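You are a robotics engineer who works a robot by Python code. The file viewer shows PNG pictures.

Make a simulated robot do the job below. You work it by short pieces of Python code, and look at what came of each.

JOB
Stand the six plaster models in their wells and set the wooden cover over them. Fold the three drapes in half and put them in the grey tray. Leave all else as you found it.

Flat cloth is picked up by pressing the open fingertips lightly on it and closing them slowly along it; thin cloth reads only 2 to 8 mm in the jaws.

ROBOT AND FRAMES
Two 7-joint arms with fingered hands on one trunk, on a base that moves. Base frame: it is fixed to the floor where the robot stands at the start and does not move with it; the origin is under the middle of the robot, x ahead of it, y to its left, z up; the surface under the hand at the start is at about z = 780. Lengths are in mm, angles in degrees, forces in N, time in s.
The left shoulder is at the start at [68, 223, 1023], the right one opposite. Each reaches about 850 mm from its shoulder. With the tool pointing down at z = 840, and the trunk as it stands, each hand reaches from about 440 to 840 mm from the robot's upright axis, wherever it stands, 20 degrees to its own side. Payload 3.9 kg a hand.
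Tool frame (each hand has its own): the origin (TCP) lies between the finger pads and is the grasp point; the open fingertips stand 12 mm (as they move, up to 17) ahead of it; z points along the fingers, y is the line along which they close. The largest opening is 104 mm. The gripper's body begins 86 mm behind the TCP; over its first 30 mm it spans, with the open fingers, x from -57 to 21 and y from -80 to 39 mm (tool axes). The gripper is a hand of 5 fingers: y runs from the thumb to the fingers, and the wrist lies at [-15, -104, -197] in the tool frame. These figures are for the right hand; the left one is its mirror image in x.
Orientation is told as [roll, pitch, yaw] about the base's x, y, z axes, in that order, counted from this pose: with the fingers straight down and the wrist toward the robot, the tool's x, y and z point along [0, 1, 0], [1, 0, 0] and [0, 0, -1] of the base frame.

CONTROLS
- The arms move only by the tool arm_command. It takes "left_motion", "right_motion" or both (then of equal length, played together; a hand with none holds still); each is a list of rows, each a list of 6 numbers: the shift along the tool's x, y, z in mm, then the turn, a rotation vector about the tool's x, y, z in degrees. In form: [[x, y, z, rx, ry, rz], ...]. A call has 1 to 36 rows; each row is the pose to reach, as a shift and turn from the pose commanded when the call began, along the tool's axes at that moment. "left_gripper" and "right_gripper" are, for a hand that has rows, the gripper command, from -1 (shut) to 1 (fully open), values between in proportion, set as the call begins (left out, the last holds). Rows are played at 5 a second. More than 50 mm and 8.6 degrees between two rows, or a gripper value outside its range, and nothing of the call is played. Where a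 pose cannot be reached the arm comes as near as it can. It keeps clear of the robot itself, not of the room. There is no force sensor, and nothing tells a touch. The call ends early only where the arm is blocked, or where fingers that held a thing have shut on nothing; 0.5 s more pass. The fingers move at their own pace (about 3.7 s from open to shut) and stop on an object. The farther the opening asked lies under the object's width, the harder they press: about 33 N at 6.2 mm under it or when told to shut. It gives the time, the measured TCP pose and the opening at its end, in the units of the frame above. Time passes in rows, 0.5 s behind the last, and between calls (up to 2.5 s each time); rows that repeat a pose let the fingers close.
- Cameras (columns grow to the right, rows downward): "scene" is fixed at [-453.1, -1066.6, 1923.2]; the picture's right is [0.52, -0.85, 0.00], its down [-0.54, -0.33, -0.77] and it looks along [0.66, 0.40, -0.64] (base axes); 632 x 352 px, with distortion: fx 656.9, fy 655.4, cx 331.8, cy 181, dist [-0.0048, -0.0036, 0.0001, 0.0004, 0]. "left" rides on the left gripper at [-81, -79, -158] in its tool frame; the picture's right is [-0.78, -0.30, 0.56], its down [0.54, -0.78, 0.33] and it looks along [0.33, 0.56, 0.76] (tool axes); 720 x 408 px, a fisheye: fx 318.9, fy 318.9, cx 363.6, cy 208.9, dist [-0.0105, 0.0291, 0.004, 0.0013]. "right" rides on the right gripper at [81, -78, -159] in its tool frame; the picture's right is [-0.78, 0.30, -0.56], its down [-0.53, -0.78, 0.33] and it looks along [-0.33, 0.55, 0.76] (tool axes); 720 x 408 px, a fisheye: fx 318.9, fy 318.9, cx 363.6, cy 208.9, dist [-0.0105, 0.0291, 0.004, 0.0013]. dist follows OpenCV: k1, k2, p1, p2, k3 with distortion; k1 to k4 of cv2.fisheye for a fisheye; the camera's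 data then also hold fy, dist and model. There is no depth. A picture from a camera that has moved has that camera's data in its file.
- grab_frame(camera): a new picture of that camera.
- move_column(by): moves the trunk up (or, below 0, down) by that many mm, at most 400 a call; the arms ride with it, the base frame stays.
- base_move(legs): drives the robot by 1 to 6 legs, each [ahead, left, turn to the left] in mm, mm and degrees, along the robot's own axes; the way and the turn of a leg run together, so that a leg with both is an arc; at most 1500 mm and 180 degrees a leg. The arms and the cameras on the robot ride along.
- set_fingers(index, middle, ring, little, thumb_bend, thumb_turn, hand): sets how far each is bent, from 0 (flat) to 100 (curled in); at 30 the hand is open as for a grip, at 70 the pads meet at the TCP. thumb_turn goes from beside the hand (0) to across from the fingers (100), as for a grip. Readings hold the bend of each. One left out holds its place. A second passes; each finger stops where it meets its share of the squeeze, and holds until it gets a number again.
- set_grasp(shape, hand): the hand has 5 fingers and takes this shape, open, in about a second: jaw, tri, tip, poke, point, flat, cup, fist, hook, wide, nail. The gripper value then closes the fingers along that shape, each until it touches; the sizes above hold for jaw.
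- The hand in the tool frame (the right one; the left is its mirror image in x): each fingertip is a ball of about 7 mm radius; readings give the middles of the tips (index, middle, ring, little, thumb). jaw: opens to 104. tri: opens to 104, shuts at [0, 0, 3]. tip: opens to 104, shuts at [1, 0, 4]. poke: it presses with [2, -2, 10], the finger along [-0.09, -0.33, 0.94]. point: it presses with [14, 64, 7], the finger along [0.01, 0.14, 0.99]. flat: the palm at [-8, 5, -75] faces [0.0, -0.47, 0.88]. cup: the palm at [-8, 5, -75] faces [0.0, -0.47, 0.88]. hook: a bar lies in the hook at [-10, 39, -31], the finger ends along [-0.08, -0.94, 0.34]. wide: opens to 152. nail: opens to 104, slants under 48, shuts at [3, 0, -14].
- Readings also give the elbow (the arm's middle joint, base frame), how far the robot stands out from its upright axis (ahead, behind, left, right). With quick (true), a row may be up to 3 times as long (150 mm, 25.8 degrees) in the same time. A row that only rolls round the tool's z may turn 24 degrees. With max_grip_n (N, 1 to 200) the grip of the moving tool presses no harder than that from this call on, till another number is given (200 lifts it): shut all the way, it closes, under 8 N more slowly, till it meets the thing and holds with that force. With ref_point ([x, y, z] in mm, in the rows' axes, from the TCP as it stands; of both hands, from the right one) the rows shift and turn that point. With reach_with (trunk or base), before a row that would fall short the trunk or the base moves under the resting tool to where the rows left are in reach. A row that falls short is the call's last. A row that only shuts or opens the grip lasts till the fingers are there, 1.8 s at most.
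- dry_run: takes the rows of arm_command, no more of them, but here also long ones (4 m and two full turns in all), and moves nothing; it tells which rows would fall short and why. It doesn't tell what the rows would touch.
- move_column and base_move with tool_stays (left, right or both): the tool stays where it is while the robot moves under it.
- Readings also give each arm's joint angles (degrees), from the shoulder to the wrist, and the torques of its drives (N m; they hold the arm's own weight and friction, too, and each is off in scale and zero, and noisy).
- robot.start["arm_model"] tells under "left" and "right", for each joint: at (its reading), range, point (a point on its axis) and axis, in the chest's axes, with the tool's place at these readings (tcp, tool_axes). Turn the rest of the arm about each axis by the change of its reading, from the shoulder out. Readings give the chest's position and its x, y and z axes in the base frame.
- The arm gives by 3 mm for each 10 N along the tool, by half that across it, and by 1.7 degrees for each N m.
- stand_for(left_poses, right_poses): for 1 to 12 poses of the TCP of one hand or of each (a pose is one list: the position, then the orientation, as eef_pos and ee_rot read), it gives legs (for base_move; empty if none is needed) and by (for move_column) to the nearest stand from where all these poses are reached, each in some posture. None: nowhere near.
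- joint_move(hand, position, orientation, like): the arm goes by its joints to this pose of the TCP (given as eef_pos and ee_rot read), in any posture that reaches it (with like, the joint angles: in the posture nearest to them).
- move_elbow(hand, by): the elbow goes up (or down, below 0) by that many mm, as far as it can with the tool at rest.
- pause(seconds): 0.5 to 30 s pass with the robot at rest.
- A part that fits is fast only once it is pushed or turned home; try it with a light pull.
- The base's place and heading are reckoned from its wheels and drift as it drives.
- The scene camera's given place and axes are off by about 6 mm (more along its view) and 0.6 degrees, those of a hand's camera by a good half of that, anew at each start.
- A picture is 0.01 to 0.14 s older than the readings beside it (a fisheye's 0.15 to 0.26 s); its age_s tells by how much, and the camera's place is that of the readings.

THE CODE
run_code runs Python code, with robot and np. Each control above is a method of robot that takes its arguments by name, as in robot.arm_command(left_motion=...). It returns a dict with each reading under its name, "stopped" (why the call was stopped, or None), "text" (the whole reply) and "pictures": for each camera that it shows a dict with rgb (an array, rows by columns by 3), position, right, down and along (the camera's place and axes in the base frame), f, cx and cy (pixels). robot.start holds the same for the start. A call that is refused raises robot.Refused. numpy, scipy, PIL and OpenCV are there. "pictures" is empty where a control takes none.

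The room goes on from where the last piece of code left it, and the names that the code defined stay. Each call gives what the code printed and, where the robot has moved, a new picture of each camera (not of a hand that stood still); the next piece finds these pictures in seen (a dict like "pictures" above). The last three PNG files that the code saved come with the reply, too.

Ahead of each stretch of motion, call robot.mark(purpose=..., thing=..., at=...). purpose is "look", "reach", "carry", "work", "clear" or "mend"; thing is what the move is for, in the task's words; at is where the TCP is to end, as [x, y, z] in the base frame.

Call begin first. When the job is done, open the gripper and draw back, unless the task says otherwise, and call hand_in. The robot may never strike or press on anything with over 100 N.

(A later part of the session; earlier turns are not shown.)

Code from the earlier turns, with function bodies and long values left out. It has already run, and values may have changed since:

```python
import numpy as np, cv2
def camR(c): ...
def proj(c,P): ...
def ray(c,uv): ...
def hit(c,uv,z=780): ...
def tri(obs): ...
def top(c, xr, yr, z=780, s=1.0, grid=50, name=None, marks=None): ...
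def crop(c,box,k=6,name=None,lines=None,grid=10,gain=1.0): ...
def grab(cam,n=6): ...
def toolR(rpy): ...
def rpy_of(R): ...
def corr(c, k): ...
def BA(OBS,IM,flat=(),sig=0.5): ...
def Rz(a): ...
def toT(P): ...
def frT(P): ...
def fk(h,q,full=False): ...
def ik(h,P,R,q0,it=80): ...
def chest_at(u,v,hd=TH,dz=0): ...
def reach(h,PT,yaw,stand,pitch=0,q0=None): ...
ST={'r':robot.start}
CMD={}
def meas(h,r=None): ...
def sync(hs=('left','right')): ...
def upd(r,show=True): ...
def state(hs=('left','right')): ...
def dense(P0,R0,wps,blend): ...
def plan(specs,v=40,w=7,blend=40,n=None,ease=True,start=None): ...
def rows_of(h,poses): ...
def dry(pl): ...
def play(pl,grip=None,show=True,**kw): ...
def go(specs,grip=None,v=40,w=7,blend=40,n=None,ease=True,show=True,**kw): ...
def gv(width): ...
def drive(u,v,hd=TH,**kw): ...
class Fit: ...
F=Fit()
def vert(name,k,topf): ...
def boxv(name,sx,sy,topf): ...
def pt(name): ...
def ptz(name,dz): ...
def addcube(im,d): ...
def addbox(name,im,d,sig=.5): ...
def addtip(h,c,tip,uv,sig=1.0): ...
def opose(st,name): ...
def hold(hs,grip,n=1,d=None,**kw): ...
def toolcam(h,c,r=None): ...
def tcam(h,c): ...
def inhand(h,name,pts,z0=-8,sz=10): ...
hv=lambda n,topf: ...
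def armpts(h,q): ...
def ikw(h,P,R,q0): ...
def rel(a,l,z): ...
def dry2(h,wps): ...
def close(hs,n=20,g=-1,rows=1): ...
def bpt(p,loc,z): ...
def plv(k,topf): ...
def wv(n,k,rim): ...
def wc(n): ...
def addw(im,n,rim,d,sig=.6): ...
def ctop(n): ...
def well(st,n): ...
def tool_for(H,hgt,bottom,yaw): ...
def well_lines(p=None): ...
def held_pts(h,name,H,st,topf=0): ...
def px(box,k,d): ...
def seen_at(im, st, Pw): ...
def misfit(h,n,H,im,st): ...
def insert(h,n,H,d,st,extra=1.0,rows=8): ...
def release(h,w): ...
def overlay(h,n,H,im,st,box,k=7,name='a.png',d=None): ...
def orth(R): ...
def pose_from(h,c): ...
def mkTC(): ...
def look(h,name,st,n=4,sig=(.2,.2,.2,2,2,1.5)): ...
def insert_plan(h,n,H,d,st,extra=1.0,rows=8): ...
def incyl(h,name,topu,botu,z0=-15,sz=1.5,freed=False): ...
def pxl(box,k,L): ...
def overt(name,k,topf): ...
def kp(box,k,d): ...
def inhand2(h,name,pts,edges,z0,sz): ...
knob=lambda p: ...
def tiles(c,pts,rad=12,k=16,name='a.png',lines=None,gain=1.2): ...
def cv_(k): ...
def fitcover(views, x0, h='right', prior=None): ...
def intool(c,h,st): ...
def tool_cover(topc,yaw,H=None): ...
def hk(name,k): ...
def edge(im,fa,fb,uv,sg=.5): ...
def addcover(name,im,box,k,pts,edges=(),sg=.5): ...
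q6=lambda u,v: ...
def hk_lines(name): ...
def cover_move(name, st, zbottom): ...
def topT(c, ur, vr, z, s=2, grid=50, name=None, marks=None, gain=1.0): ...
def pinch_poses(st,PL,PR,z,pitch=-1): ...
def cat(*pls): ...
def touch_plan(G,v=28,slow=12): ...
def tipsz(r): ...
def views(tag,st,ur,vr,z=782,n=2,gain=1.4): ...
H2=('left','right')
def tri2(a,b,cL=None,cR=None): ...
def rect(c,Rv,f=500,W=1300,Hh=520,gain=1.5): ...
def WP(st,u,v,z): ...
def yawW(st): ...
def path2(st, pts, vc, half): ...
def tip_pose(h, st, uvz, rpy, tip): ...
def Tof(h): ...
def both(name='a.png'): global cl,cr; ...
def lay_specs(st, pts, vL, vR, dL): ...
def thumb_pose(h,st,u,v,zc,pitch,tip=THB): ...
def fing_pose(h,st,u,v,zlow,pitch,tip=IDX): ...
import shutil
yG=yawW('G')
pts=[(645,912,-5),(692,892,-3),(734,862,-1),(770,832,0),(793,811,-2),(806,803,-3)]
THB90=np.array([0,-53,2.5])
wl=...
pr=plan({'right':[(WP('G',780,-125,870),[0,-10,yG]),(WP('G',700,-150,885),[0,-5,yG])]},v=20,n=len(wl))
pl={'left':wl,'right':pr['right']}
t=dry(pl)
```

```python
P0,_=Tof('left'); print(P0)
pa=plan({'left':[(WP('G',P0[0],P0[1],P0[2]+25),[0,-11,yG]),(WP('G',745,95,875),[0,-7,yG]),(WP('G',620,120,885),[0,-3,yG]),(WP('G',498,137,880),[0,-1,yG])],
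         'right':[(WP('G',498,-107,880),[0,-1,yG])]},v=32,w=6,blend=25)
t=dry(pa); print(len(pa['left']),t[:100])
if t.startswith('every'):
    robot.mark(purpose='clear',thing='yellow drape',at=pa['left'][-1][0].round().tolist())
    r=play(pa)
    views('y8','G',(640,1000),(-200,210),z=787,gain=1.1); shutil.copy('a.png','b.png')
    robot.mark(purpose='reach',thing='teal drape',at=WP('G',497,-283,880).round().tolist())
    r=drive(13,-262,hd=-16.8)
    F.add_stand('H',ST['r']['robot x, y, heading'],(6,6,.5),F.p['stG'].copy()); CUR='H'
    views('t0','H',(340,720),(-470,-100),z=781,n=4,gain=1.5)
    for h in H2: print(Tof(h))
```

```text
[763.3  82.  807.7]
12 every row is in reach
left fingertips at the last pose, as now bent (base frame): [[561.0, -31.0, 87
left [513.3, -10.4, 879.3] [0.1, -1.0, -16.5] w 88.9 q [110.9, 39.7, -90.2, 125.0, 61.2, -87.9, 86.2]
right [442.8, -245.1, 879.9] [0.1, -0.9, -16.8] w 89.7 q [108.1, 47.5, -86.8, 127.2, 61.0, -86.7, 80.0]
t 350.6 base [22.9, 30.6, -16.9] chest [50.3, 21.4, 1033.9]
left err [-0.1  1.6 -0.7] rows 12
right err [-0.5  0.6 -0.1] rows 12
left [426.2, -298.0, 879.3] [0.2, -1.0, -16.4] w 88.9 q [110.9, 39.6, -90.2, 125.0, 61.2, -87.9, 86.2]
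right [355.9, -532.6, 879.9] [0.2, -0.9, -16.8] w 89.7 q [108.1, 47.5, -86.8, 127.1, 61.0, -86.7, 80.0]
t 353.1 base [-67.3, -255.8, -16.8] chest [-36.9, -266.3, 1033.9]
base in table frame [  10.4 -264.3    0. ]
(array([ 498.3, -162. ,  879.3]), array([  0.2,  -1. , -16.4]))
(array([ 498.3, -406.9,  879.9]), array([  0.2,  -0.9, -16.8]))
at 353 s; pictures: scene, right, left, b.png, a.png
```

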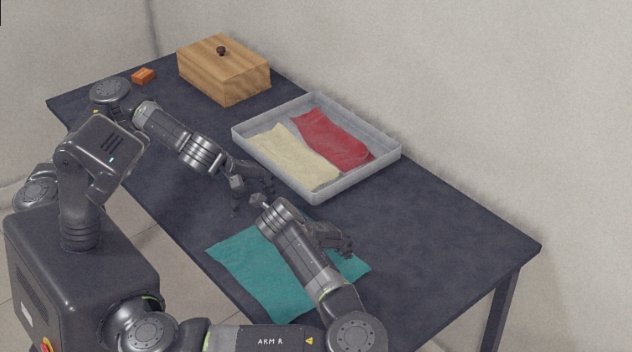

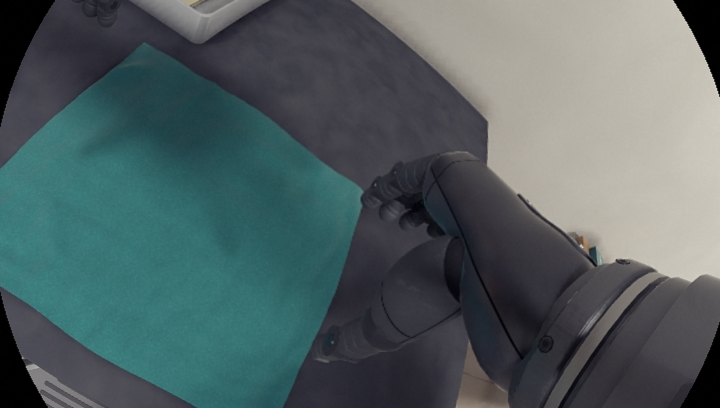

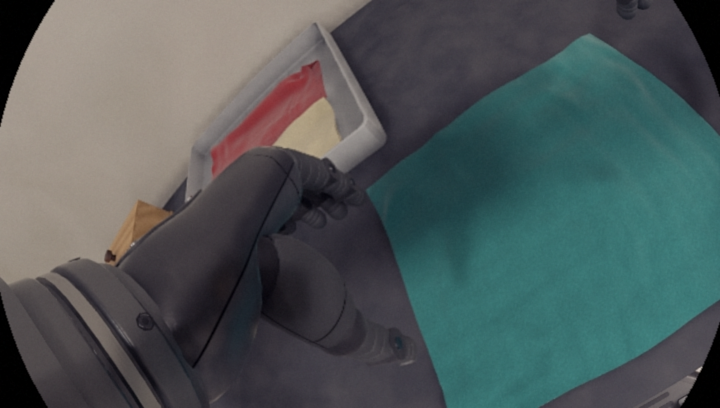

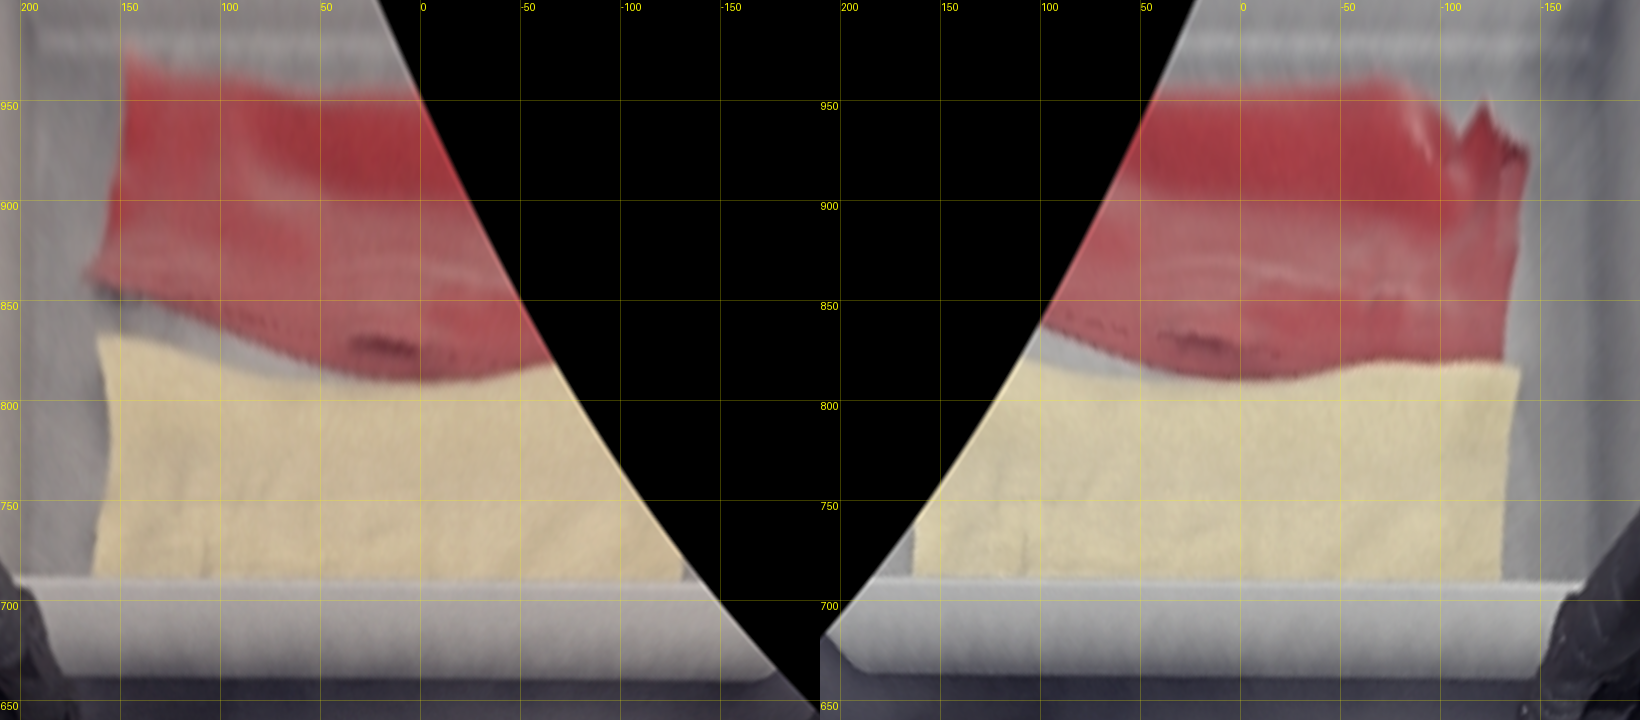

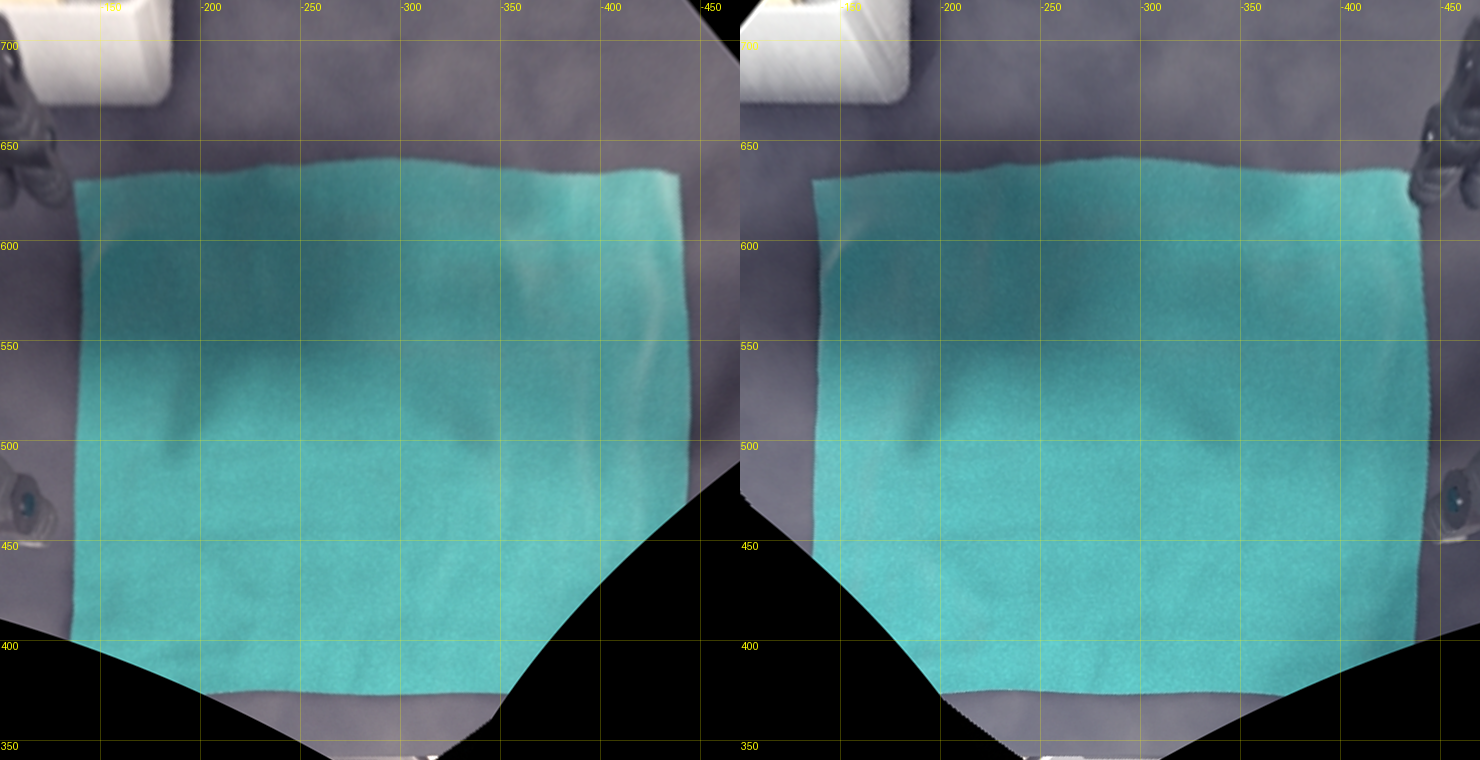

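```python
G=pinch_poses('H',(504,-168),(504,-413),789.2); G['right']=(G['right'][0]+[0,0,.3],G['right'][1])
pl=touch_plan(G,v=24)
robot.mark(purpose='reach',thing='teal drape',at=G['right'][0].round().tolist())
r=play(pl,grip={'left':1,'right':1}); tipsz(r)
r=play({h:[CMD[h]]*18 for h in H2},grip={'left':-1,'right':-1},max_grip_n=30); tipsz(r)
print(r['left_bend'],r['right_bend']); print(r['left_fingertips'],r['right_fingertips'])
views('t1','H',(340,720),(-470,-100),z=781,n=2,gain=1.5)
```

```text
left [430.0, -305.0, 790.8] [0.1, -1.1, -16.4] w 98.0 q [100.9, 38.0, -97.6, 123.6, 46.8, -82.7, 90.9]
right [359.4, -539.4, 791.2] [0.1, -1.1, -16.8] w 104.1 q [96.8, 48.4, -93.0, 126.5, 45.8, -80.1, 83.1]
t 354.6 base [-67.3, -255.9, -16.8] chest [-37.7, -265.7, 1034.8]
left err [0.  0.4 1.6] rows 7
right err [-0.3  0.7  1.7] rows 7
left w 98.0 dz 1.6 tips (u,v,zlow) [[563.8, -173.8, 781.5], [562.7, -156.2, 780.1], [563.2, -140.3, 785.1], [443.9, -168.3, 781.7]]
right w 104.1 dz 1.7 tips (u,v,zlow) [[562.4, -406.9, 782.4], [562.6, -423.8, 780.8], [563.3, -440.3, 785.6], [444.0, -413.5, 781.5]]
left [430.5, -304.9, 792.5] [0.1, -1.3, -16.4] w 0.0 q [101.0, 38.0, -97.5, 123.5, 46.8, -82.7, 90.8]
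right [360.7, -539.6, 793.4] [0.1, -1.2, -16.7] w 0.0 q [97.0, 48.4, -92.9, 126.3, 46.0, -80.1, 82.7]
t 362.0 base [-67.3, -255.9, -16.8] chest [-38.2, -265.4, 1034.8]
left err [0.5 0.5 3.3] rows 18
right err [1.  0.5 3.9] rows 18
left w 0.0 dz 3.3 tips (u,v,zlow) [[508.1, -175.9, 780.2], [507.4, -160.6, 782.2], [502.6, -140.2, 784.7], [499.7, -166.9, 785.0]]
right w 0.0 dz 3.9 tips (u,v,zlow) [[513.2, -405.7, 782.7], [507.5, -424.6, 781.4], [503.7, -439.2, 786.4], [498.0, -409.6, 785.3]]
[68.0, 71.0, 72.0, 72.0, 66.0, 100.0] [69.0, 71.0, 72.0, 72.0, 67.0, 100.0]
[[-8.5, 3.6, 5.4], [6.8, 3.0, 3.4], [27.2, -1.6, 0.8], [42.6, 2.0, -11.5], [0.5, -4.7, 0.4]] [[6.5, 8.3, 3.9], [-12.4, 2.5, 5.0], [-27.0, -1.2, -0.1], [-42.7, 1.8, -11.8], [2.6, -6.9, 1.0]]
at 362 s; pictures: scene, right, left, a.png
```

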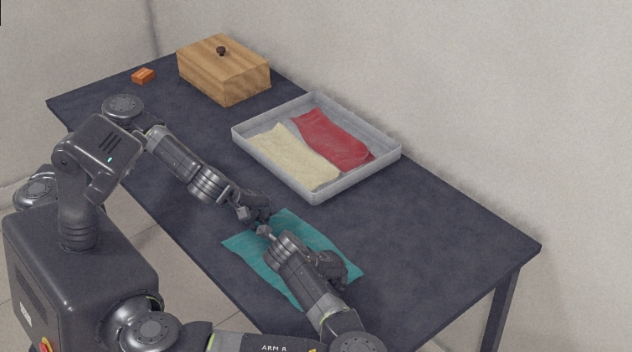

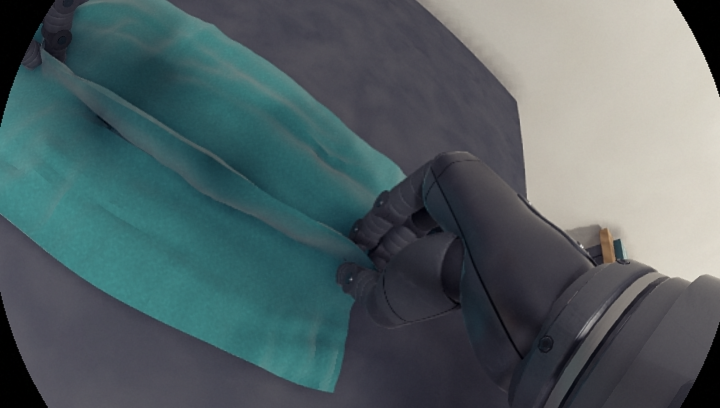

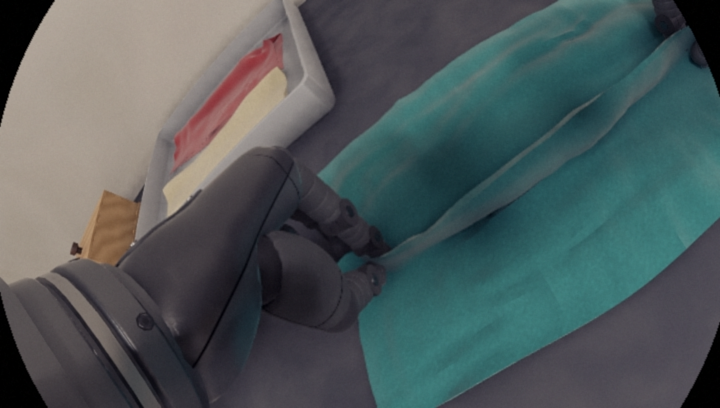

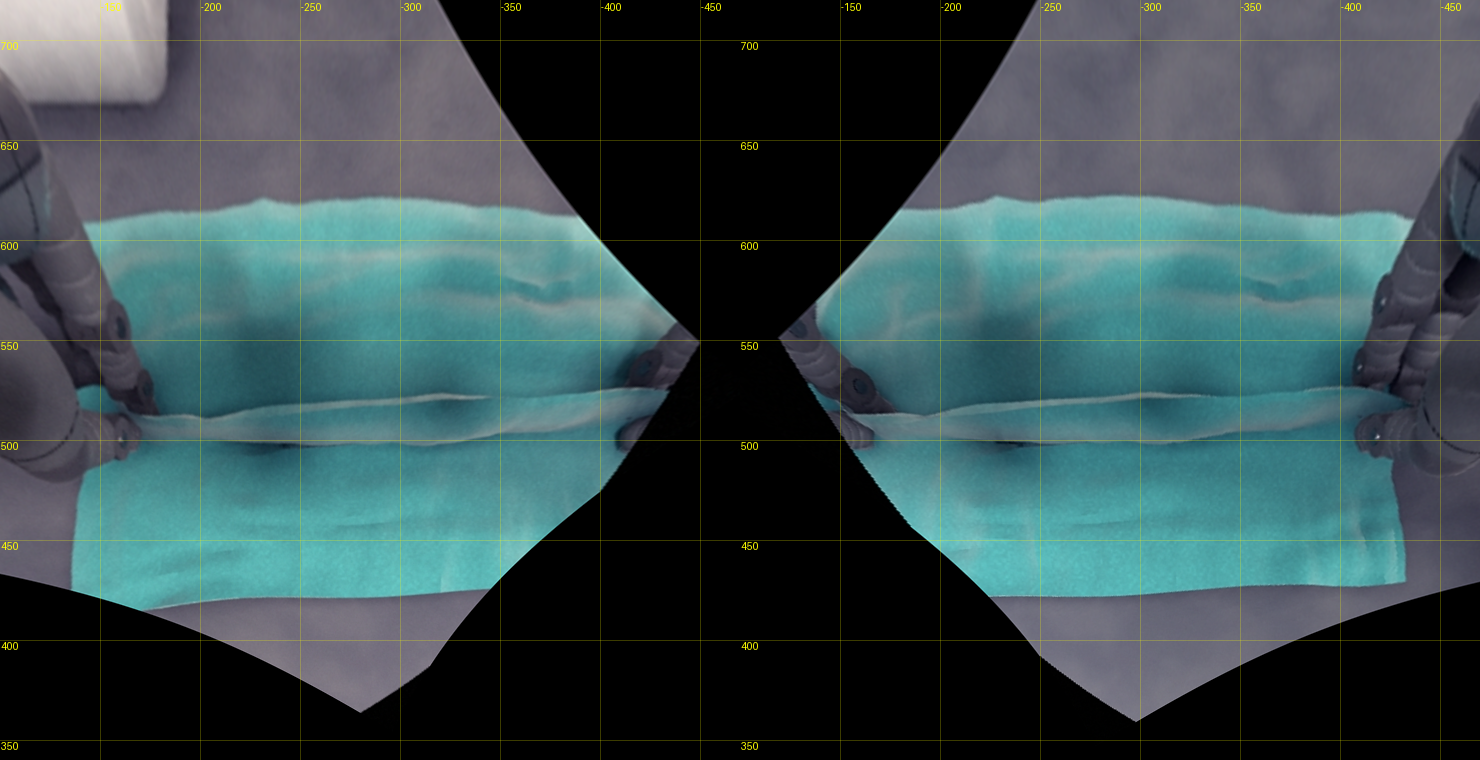

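```python
yH=yawW('H')
pl=plan({'left':[(WP('H',505,-168,830),[0,-2,yH]),(WP('H',510,-167,890),[0,-5,yH]),(WP('H',575,-140,932),[0,-6,yH])],
         'right':[(WP('H',505,-412,830),[0,-2,yH]),(WP('H',510,-411,890),[0,-5,yH]),(WP('H',573,-385,932),[0,-6,yH])]},v=18,blend=30)
t=dry(pl); print(len(pl['left']),t[:30])
robot.mark(purpose='work',thing='teal drape',at=pl['right'][-1][0].round().tolist())
r=play(pl)
both('a.png'); cs=grab('scene',4); crop(cs,(200,140,400,320),5,'b.png',grid=0,gain=1.4)
```

```text
12 every row is in reach
left fin
left [506.2, -298.6, 931.7] [0.0, -5.9, -16.8] w 0.0 q [114.2, 40.4, -88.4, 111.9, 61.8, -82.1, 73.1]
right [433.5, -533.2, 931.2] [0.1, -6.2, -16.7] w 0.0 q [111.6, 40.0, -85.3, 112.5, 60.2, -84.2, 73.0]
t 365.7 base [-67.3, -255.9, -16.8] chest [-36.5, -265.8, 1034.4]
left err [ 0.2  0.3 -0.3] rows 12
right err [-0.3 -0.1 -0.8] rows 12
at 366 s; pictures: scene, right, left, a.png, b.png
```

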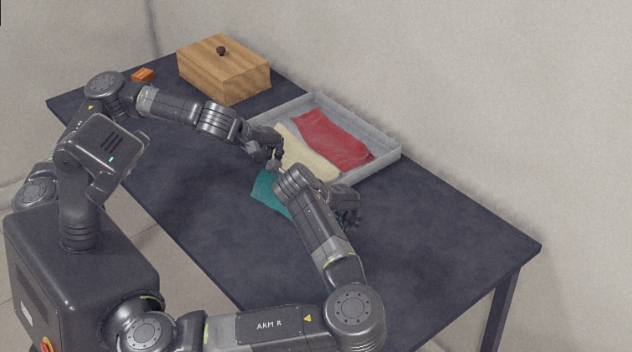

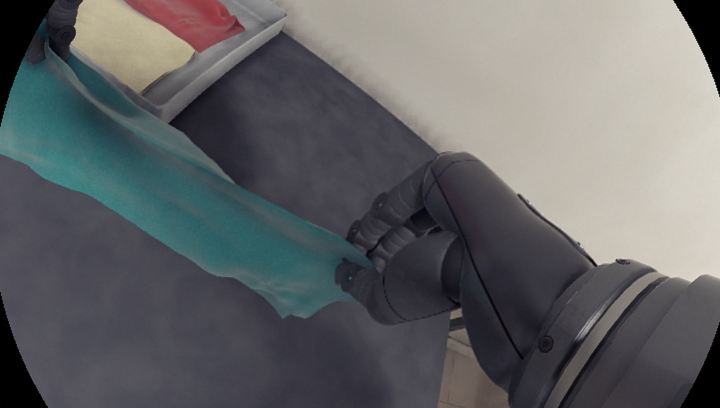

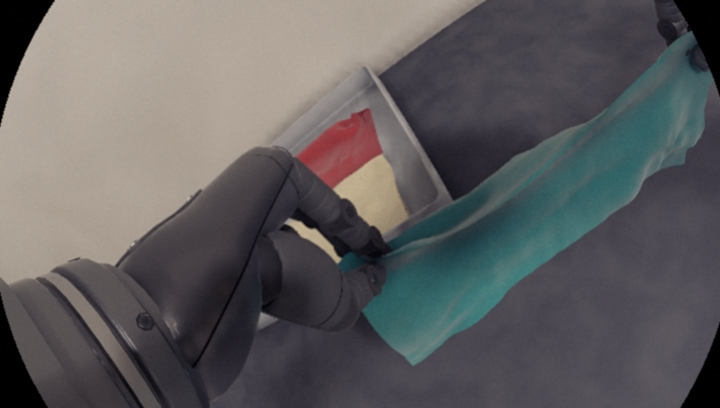

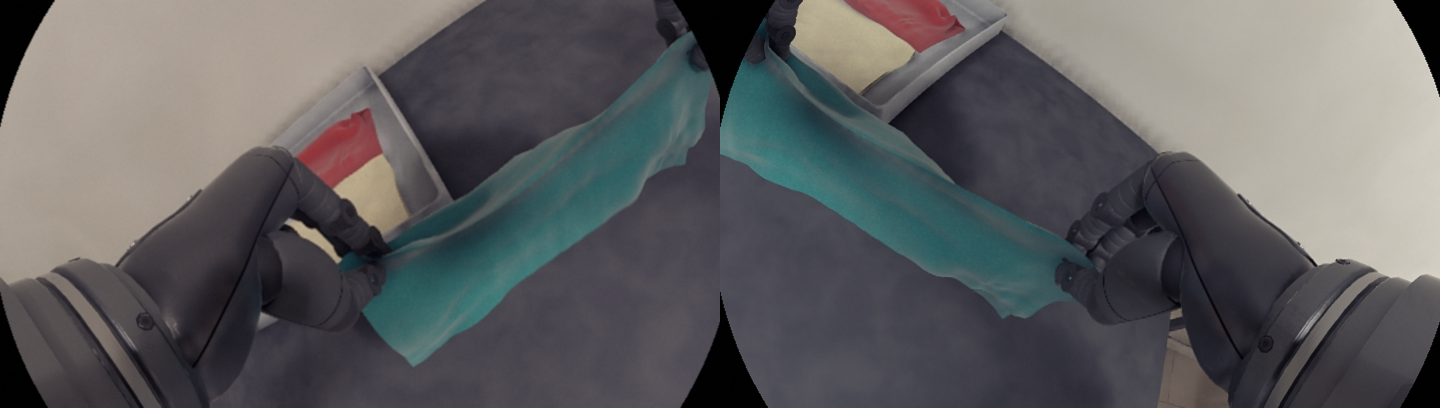

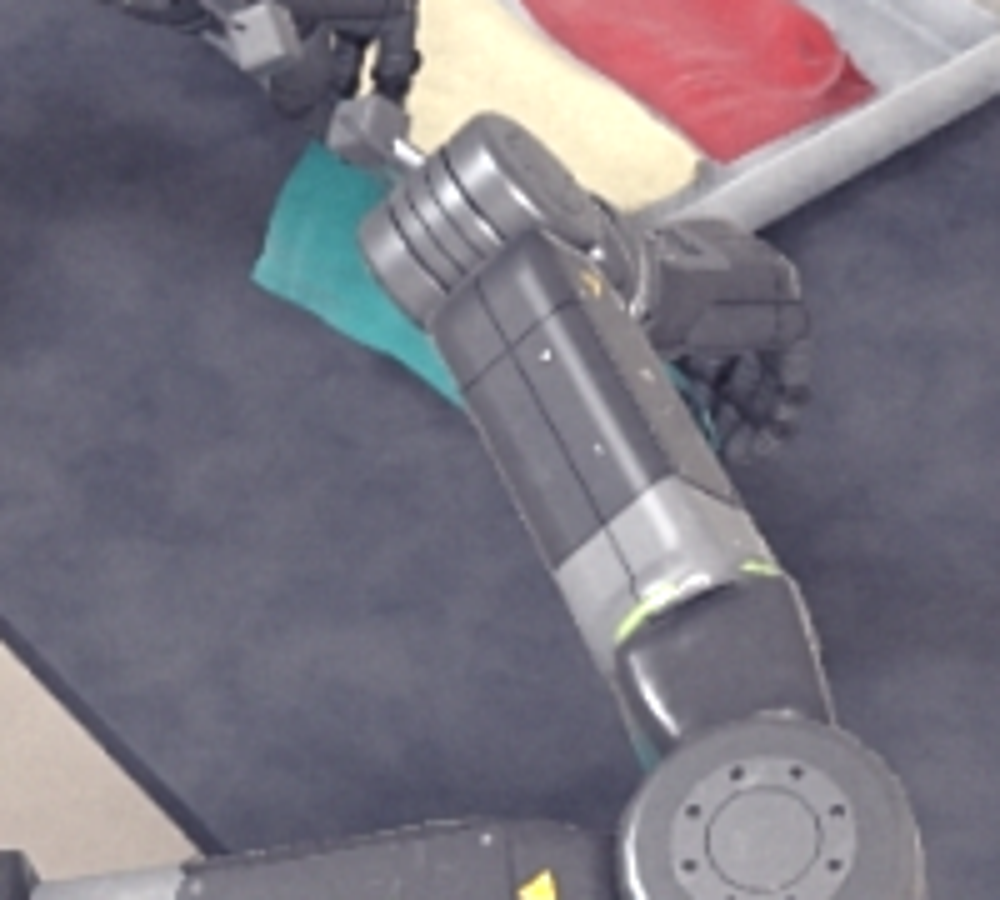

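```python
robot.mark(purpose='carry',thing='teal drape',at=WP('H',593,-114,932).round().tolist())
r=drive(30,7,hd=-16.8)
F.add_stand('I',ST['r']['robot x, y, heading'],(6,6,.5),F.p['stG'].copy()); CUR='I'
views('t2','I',(640,1000),(-200,210),z=823,n=3,gain=1.3)
for h in H2: print(Tof(h))
cs=grab('scene',4); crop(cs,(170,90,350,230),6,'b.png',grid=0,gain=1.4)
```

```text
left [605.2, -39.7, 931.8] [0.0, -5.9, -16.9] w 0.0 q [114.3, 40.5, -88.4, 112.0, 61.8, -82.1, 73.0]
right [532.6, -274.8, 931.0] [-0.1, -6.1, -16.7] w 0.0 q [111.6, 39.9, -85.3, 112.3, 60.3, -84.3, 72.9]
t 368.4 base [31.0, 0.5, -16.6] chest [62.6, -6.2, 1034.4]
base in table frame [29.5  9.5  0. ]
(array([594.1, 136.9, 931.8]), array([ -0. ,  -5.9, -16.9]))
(array([ 592. , -109.1,  931. ]), array([ -0.1,  -6.1, -16.7]))
at 369 s; pictures: scene, right, left, a.png, b.png
```

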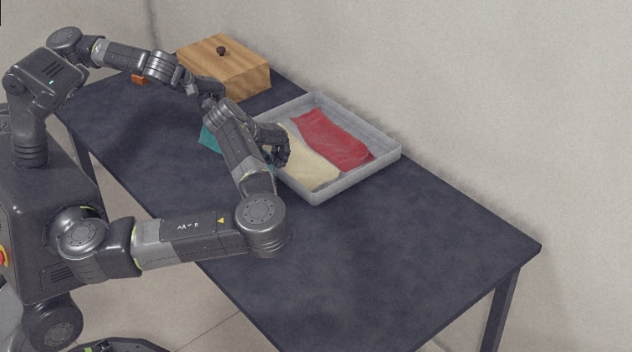

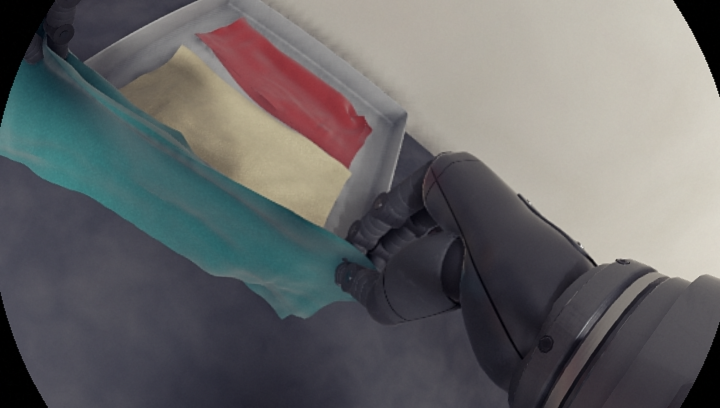

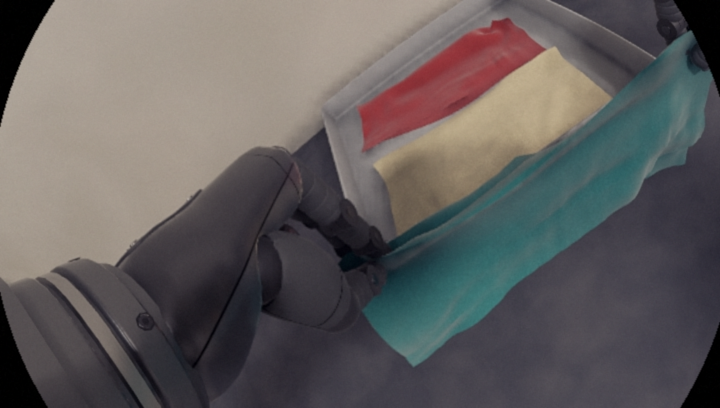

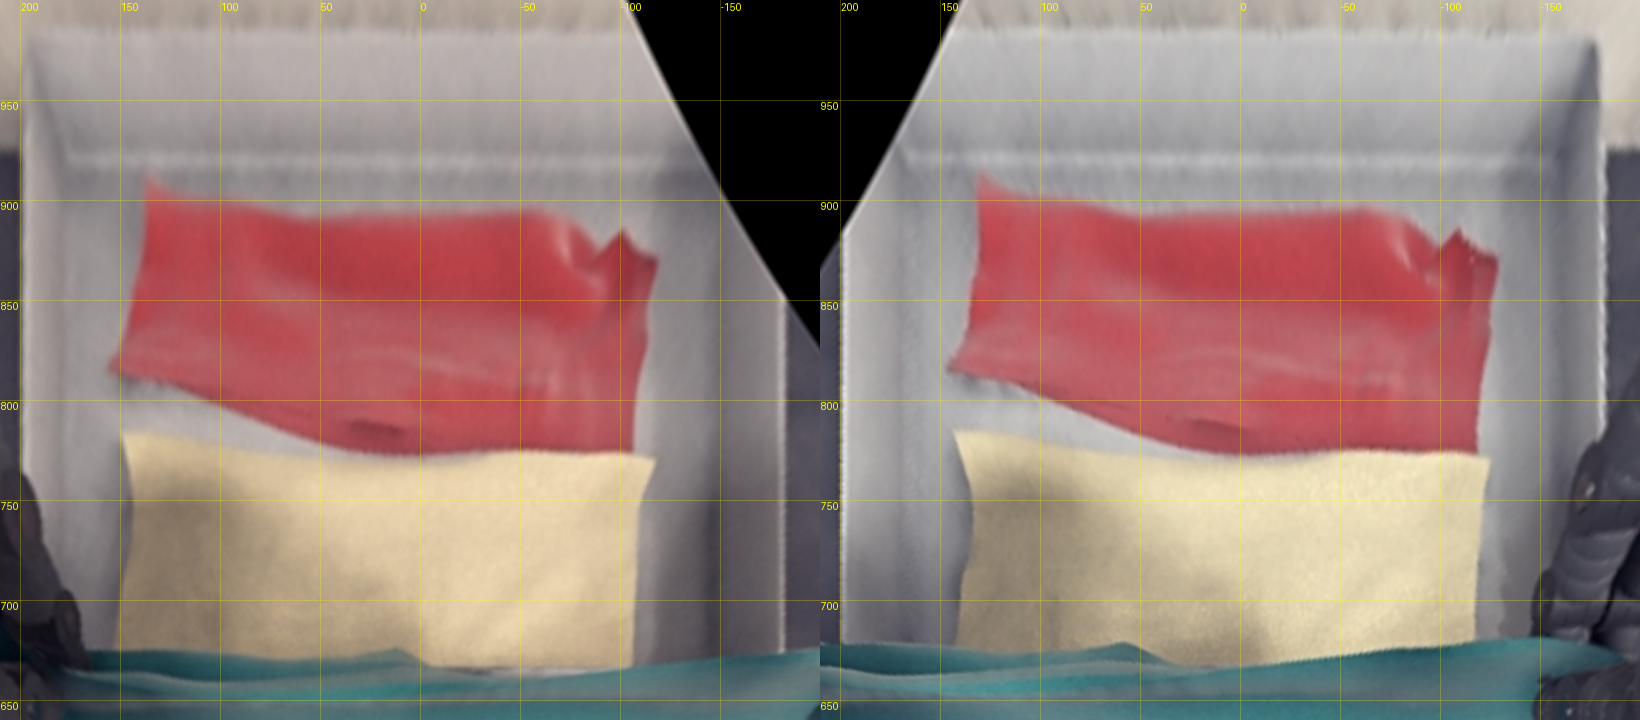

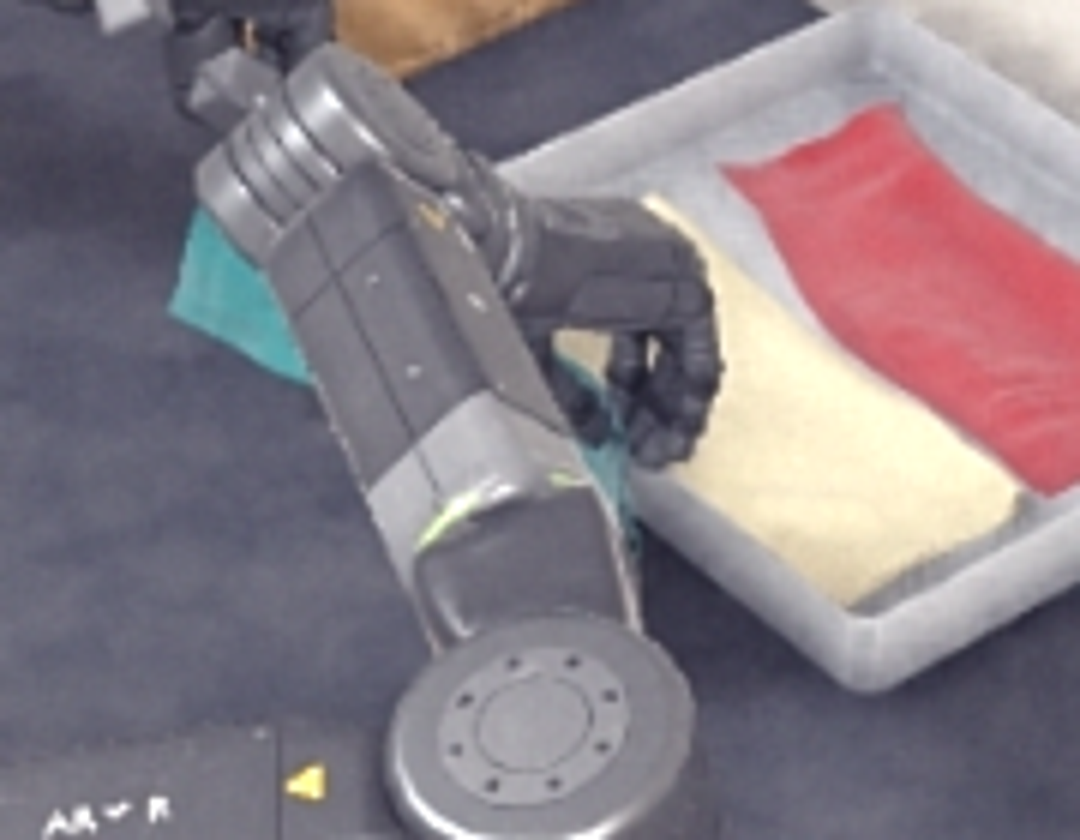

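```python
yI=yawW('I')
pts=[(625,903,-6),(682,881,-3),(726,856,-1),(762,835,0),(785,820,-2),(798,814,-3)]
pl=plan(lay_specs('I',pts,133,-112,[(2,0)]*6),v=20,blend=25)
print(len(pl['left'])); t=dry(pl); print(t[:100])
if t.startswith('every'):
    robot.mark(purpose='carry',thing='teal drape',at=pl['right'][-1][0].round().tolist())
    r=play(pl)
    views('t3','I',(640,960),(-190,200),z=791,gain=1.5)
```

```text
14
every row is in reach
left fingertips at the last pose, as now bent (base frame): [[803.0, -112.0, 8
left [801.6, -103.2, 813.8] [0.0, -2.9, -16.8] w 0.0 q [100.1, 15.7, -90.8, 50.4, 63.5, -56.5, 43.2]
right [729.4, -336.4, 814.6] [0.0, -3.1, -17.0] w 0.0 q [98.5, 16.3, -87.0, 51.6, 60.3, -58.1, 43.0]
t 372.6 base [31.1, 0.6, -16.6] chest [64.1, -7.1, 1033.8]
left err [ 0.2 -0.6 -0.2] rows 14
right err [0.3 0.3 0.6] rows 14
at 373 s; pictures: scene, right, left, a.png
```

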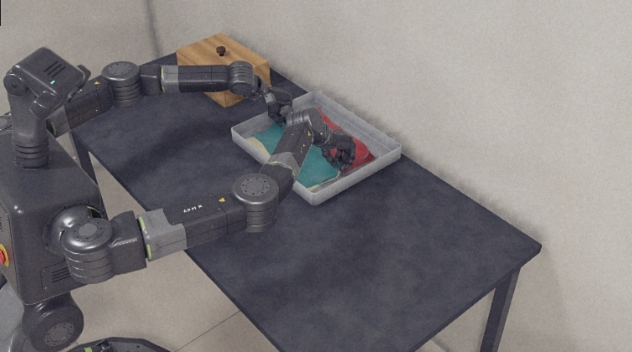

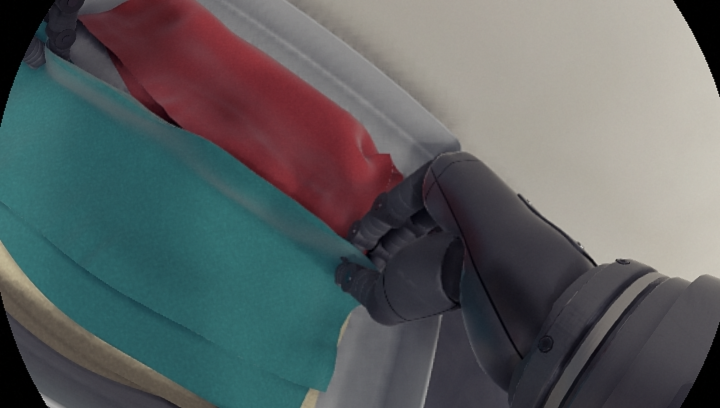

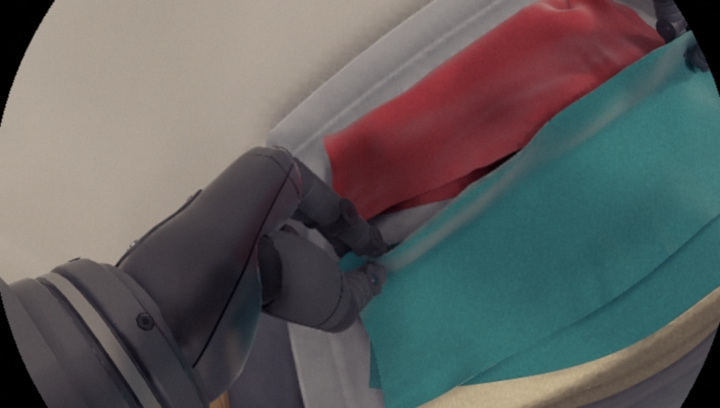

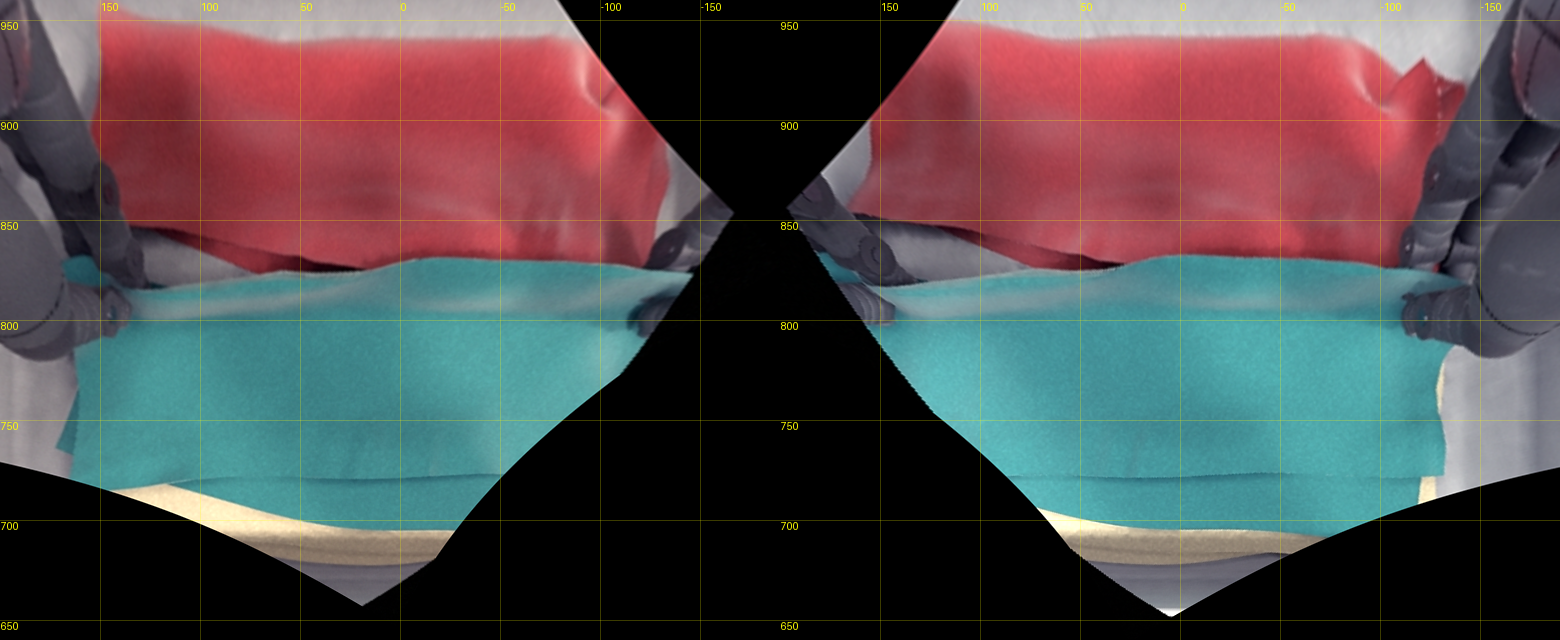

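```python
pl=cat({h:[(CMD[h][0]+Rz(yI)@np.array([d,0,0.]),CMD[h][1]) for d in (2,5,8,11)] for h in H2})
st={h:pl[h][-1] for h in H2}
pl=cat(pl,plan({'left':[(WP('I',818,134,826),[0,-5,yI]),(WP('I',820,138,856),[0,-9,yI]),(WP('I',780,165,875),[0,-6,yI])],
        'right':[(WP('I',816,-112,826),[0,-5,yI]),(WP('I',818,-110,856),[0,-11,yI]),thumb_pose('right','I',748,-85,838,-15,THB90)]},v=8,w=3,blend=12,start=st))
print(len(pl['left'])); t=dry(pl); print(t[:100])
if t.startswith('every'):
    robot.mark(purpose='clear',thing='teal drape',at=pl['right'][-1][0].round().tolist())
    r=play(pl,grip={'left':gv(90),'right':gv(90)}); tipsz(r)
    views('t4','I',(640,960),(-190,200),z=791,gain=1.5)
```

```text
18
every row is in reach
left fingertips at the last pose, as now bent (base frame): [[794.0, -76.0, 87
left [791.9, -66.4, 875.1] [-0.1, -6.1, -16.9] w 89.7 q [105.2, 25.3, -90.2, 64.6, 62.5, -60.3, 46.7]
right [737.1, -311.5, 854.9] [0.0, -15.1, -17.0] w 90.1 q [100.8, 19.5, -90.0, 65.1, 46.5, -56.2, 59.7]
t 376.7 base [31.1, 0.6, -16.6] chest [63.6, -6.7, 1034.5]
left err [ 0.5 -0.2  0.1] rows 18
right err [-0.3 -0.5  0.8] rows 18
left w 89.7 dz 0.1 tips (u,v,zlow) [[832.3, 158.8, 869.9], [833.1, 175.8, 870.4], [832.4, 191.9, 873.2], [728.8, 165.1, 859.7]]
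right w 90.1 dz 0.8 tips (u,v,zlow) [[848.9, -80.3, 857.5], [849.1, -96.5, 857.3], [848.9, -113.6, 860.2], [747.1, -85.0, 831.3]]
at 377 s; pictures: scene, right, left, a.png
```

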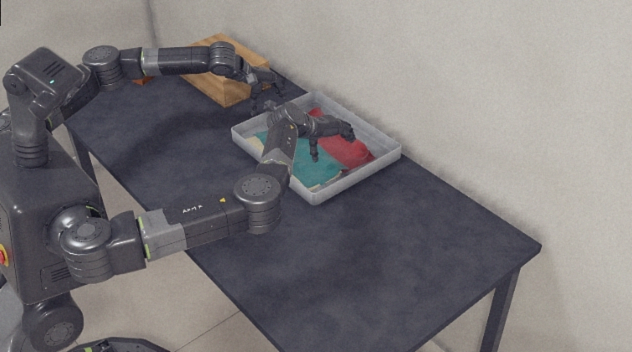

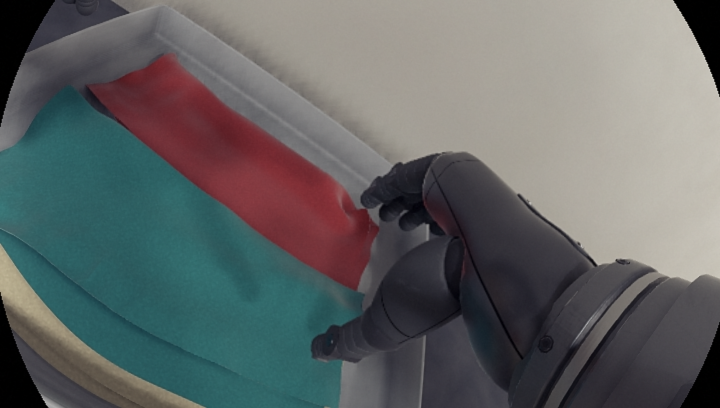

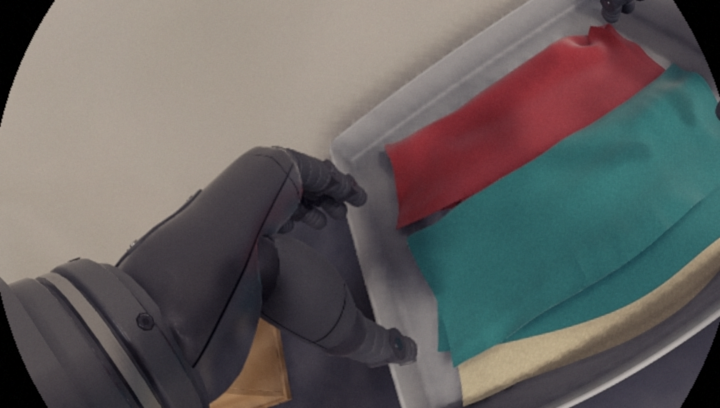

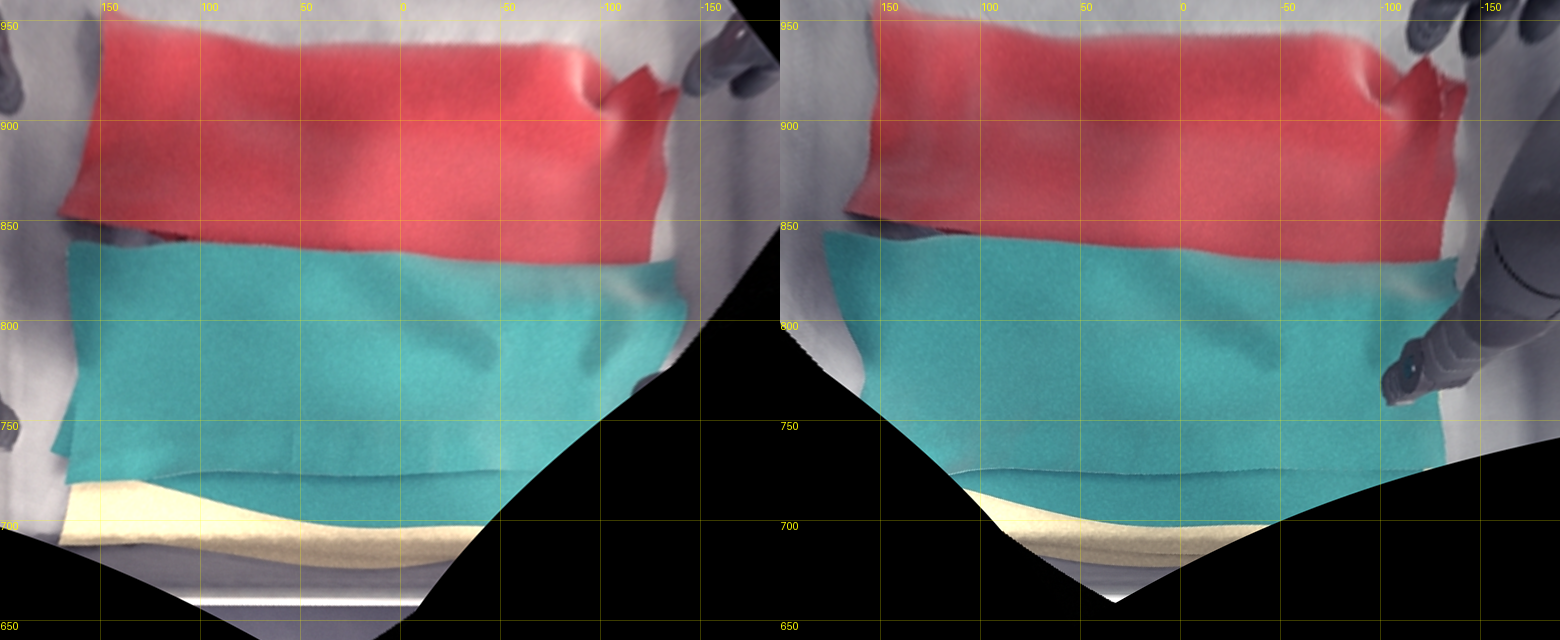

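```python
wr=[thumb_pose('right','I',u,v,z+7,-15,THB90) for u,v,z in ((748,-90,820),(748,-95,808),(748,-97,799),(748,-97,794),(748,-97,791.5),(747,-97,790.5),(743,-97,790.4),(738,-97,790.4),(733,-97,790.4),(728,-97,790.4),(723,-97,790.4),(720,-97,790.4))]
pl={'right':wr}
t=dry(pl); print(t[:100])
if t.startswith('every'):
    robot.mark(purpose='work',thing='teal drape',at=wr[-1][0].round().tolist())
    r=play(pl); tipsz(r)
    views('t5','I',(640,960),(-190,200),z=791,gain=1.5)
```

```text
every row is in reach
right fingertips at the last pose, as now bent (base frame): [[758.0, -324.0, 
right [707.2, -314.4, 814.3] [0.0, -15.1, -17.0] w 90.1 q [97.3, 24.6, -91.7, 74.6, 40.5, -56.6, 66.7]
t 379.5 base [31.1, 0.6, -16.6] chest [63.6, -6.9, 1034.3]
right err [0.1 0.  0.8] rows 12
left w 89.7 dz 0.1 tips (u,v,zlow) [[832.3, 158.4, 869.9], [833.0, 175.4, 870.4], [832.3, 191.5, 873.2], [728.7, 164.7, 859.7]]
right w 90.1 dz 0.8 tips (u,v,zlow) [[821.1, -91.6, 816.9], [821.3, -107.8, 816.7], [821.1, -124.9, 819.6], [719.3, -96.4, 790.7]]
at 380 s; pictures: scene, right, a.png
```

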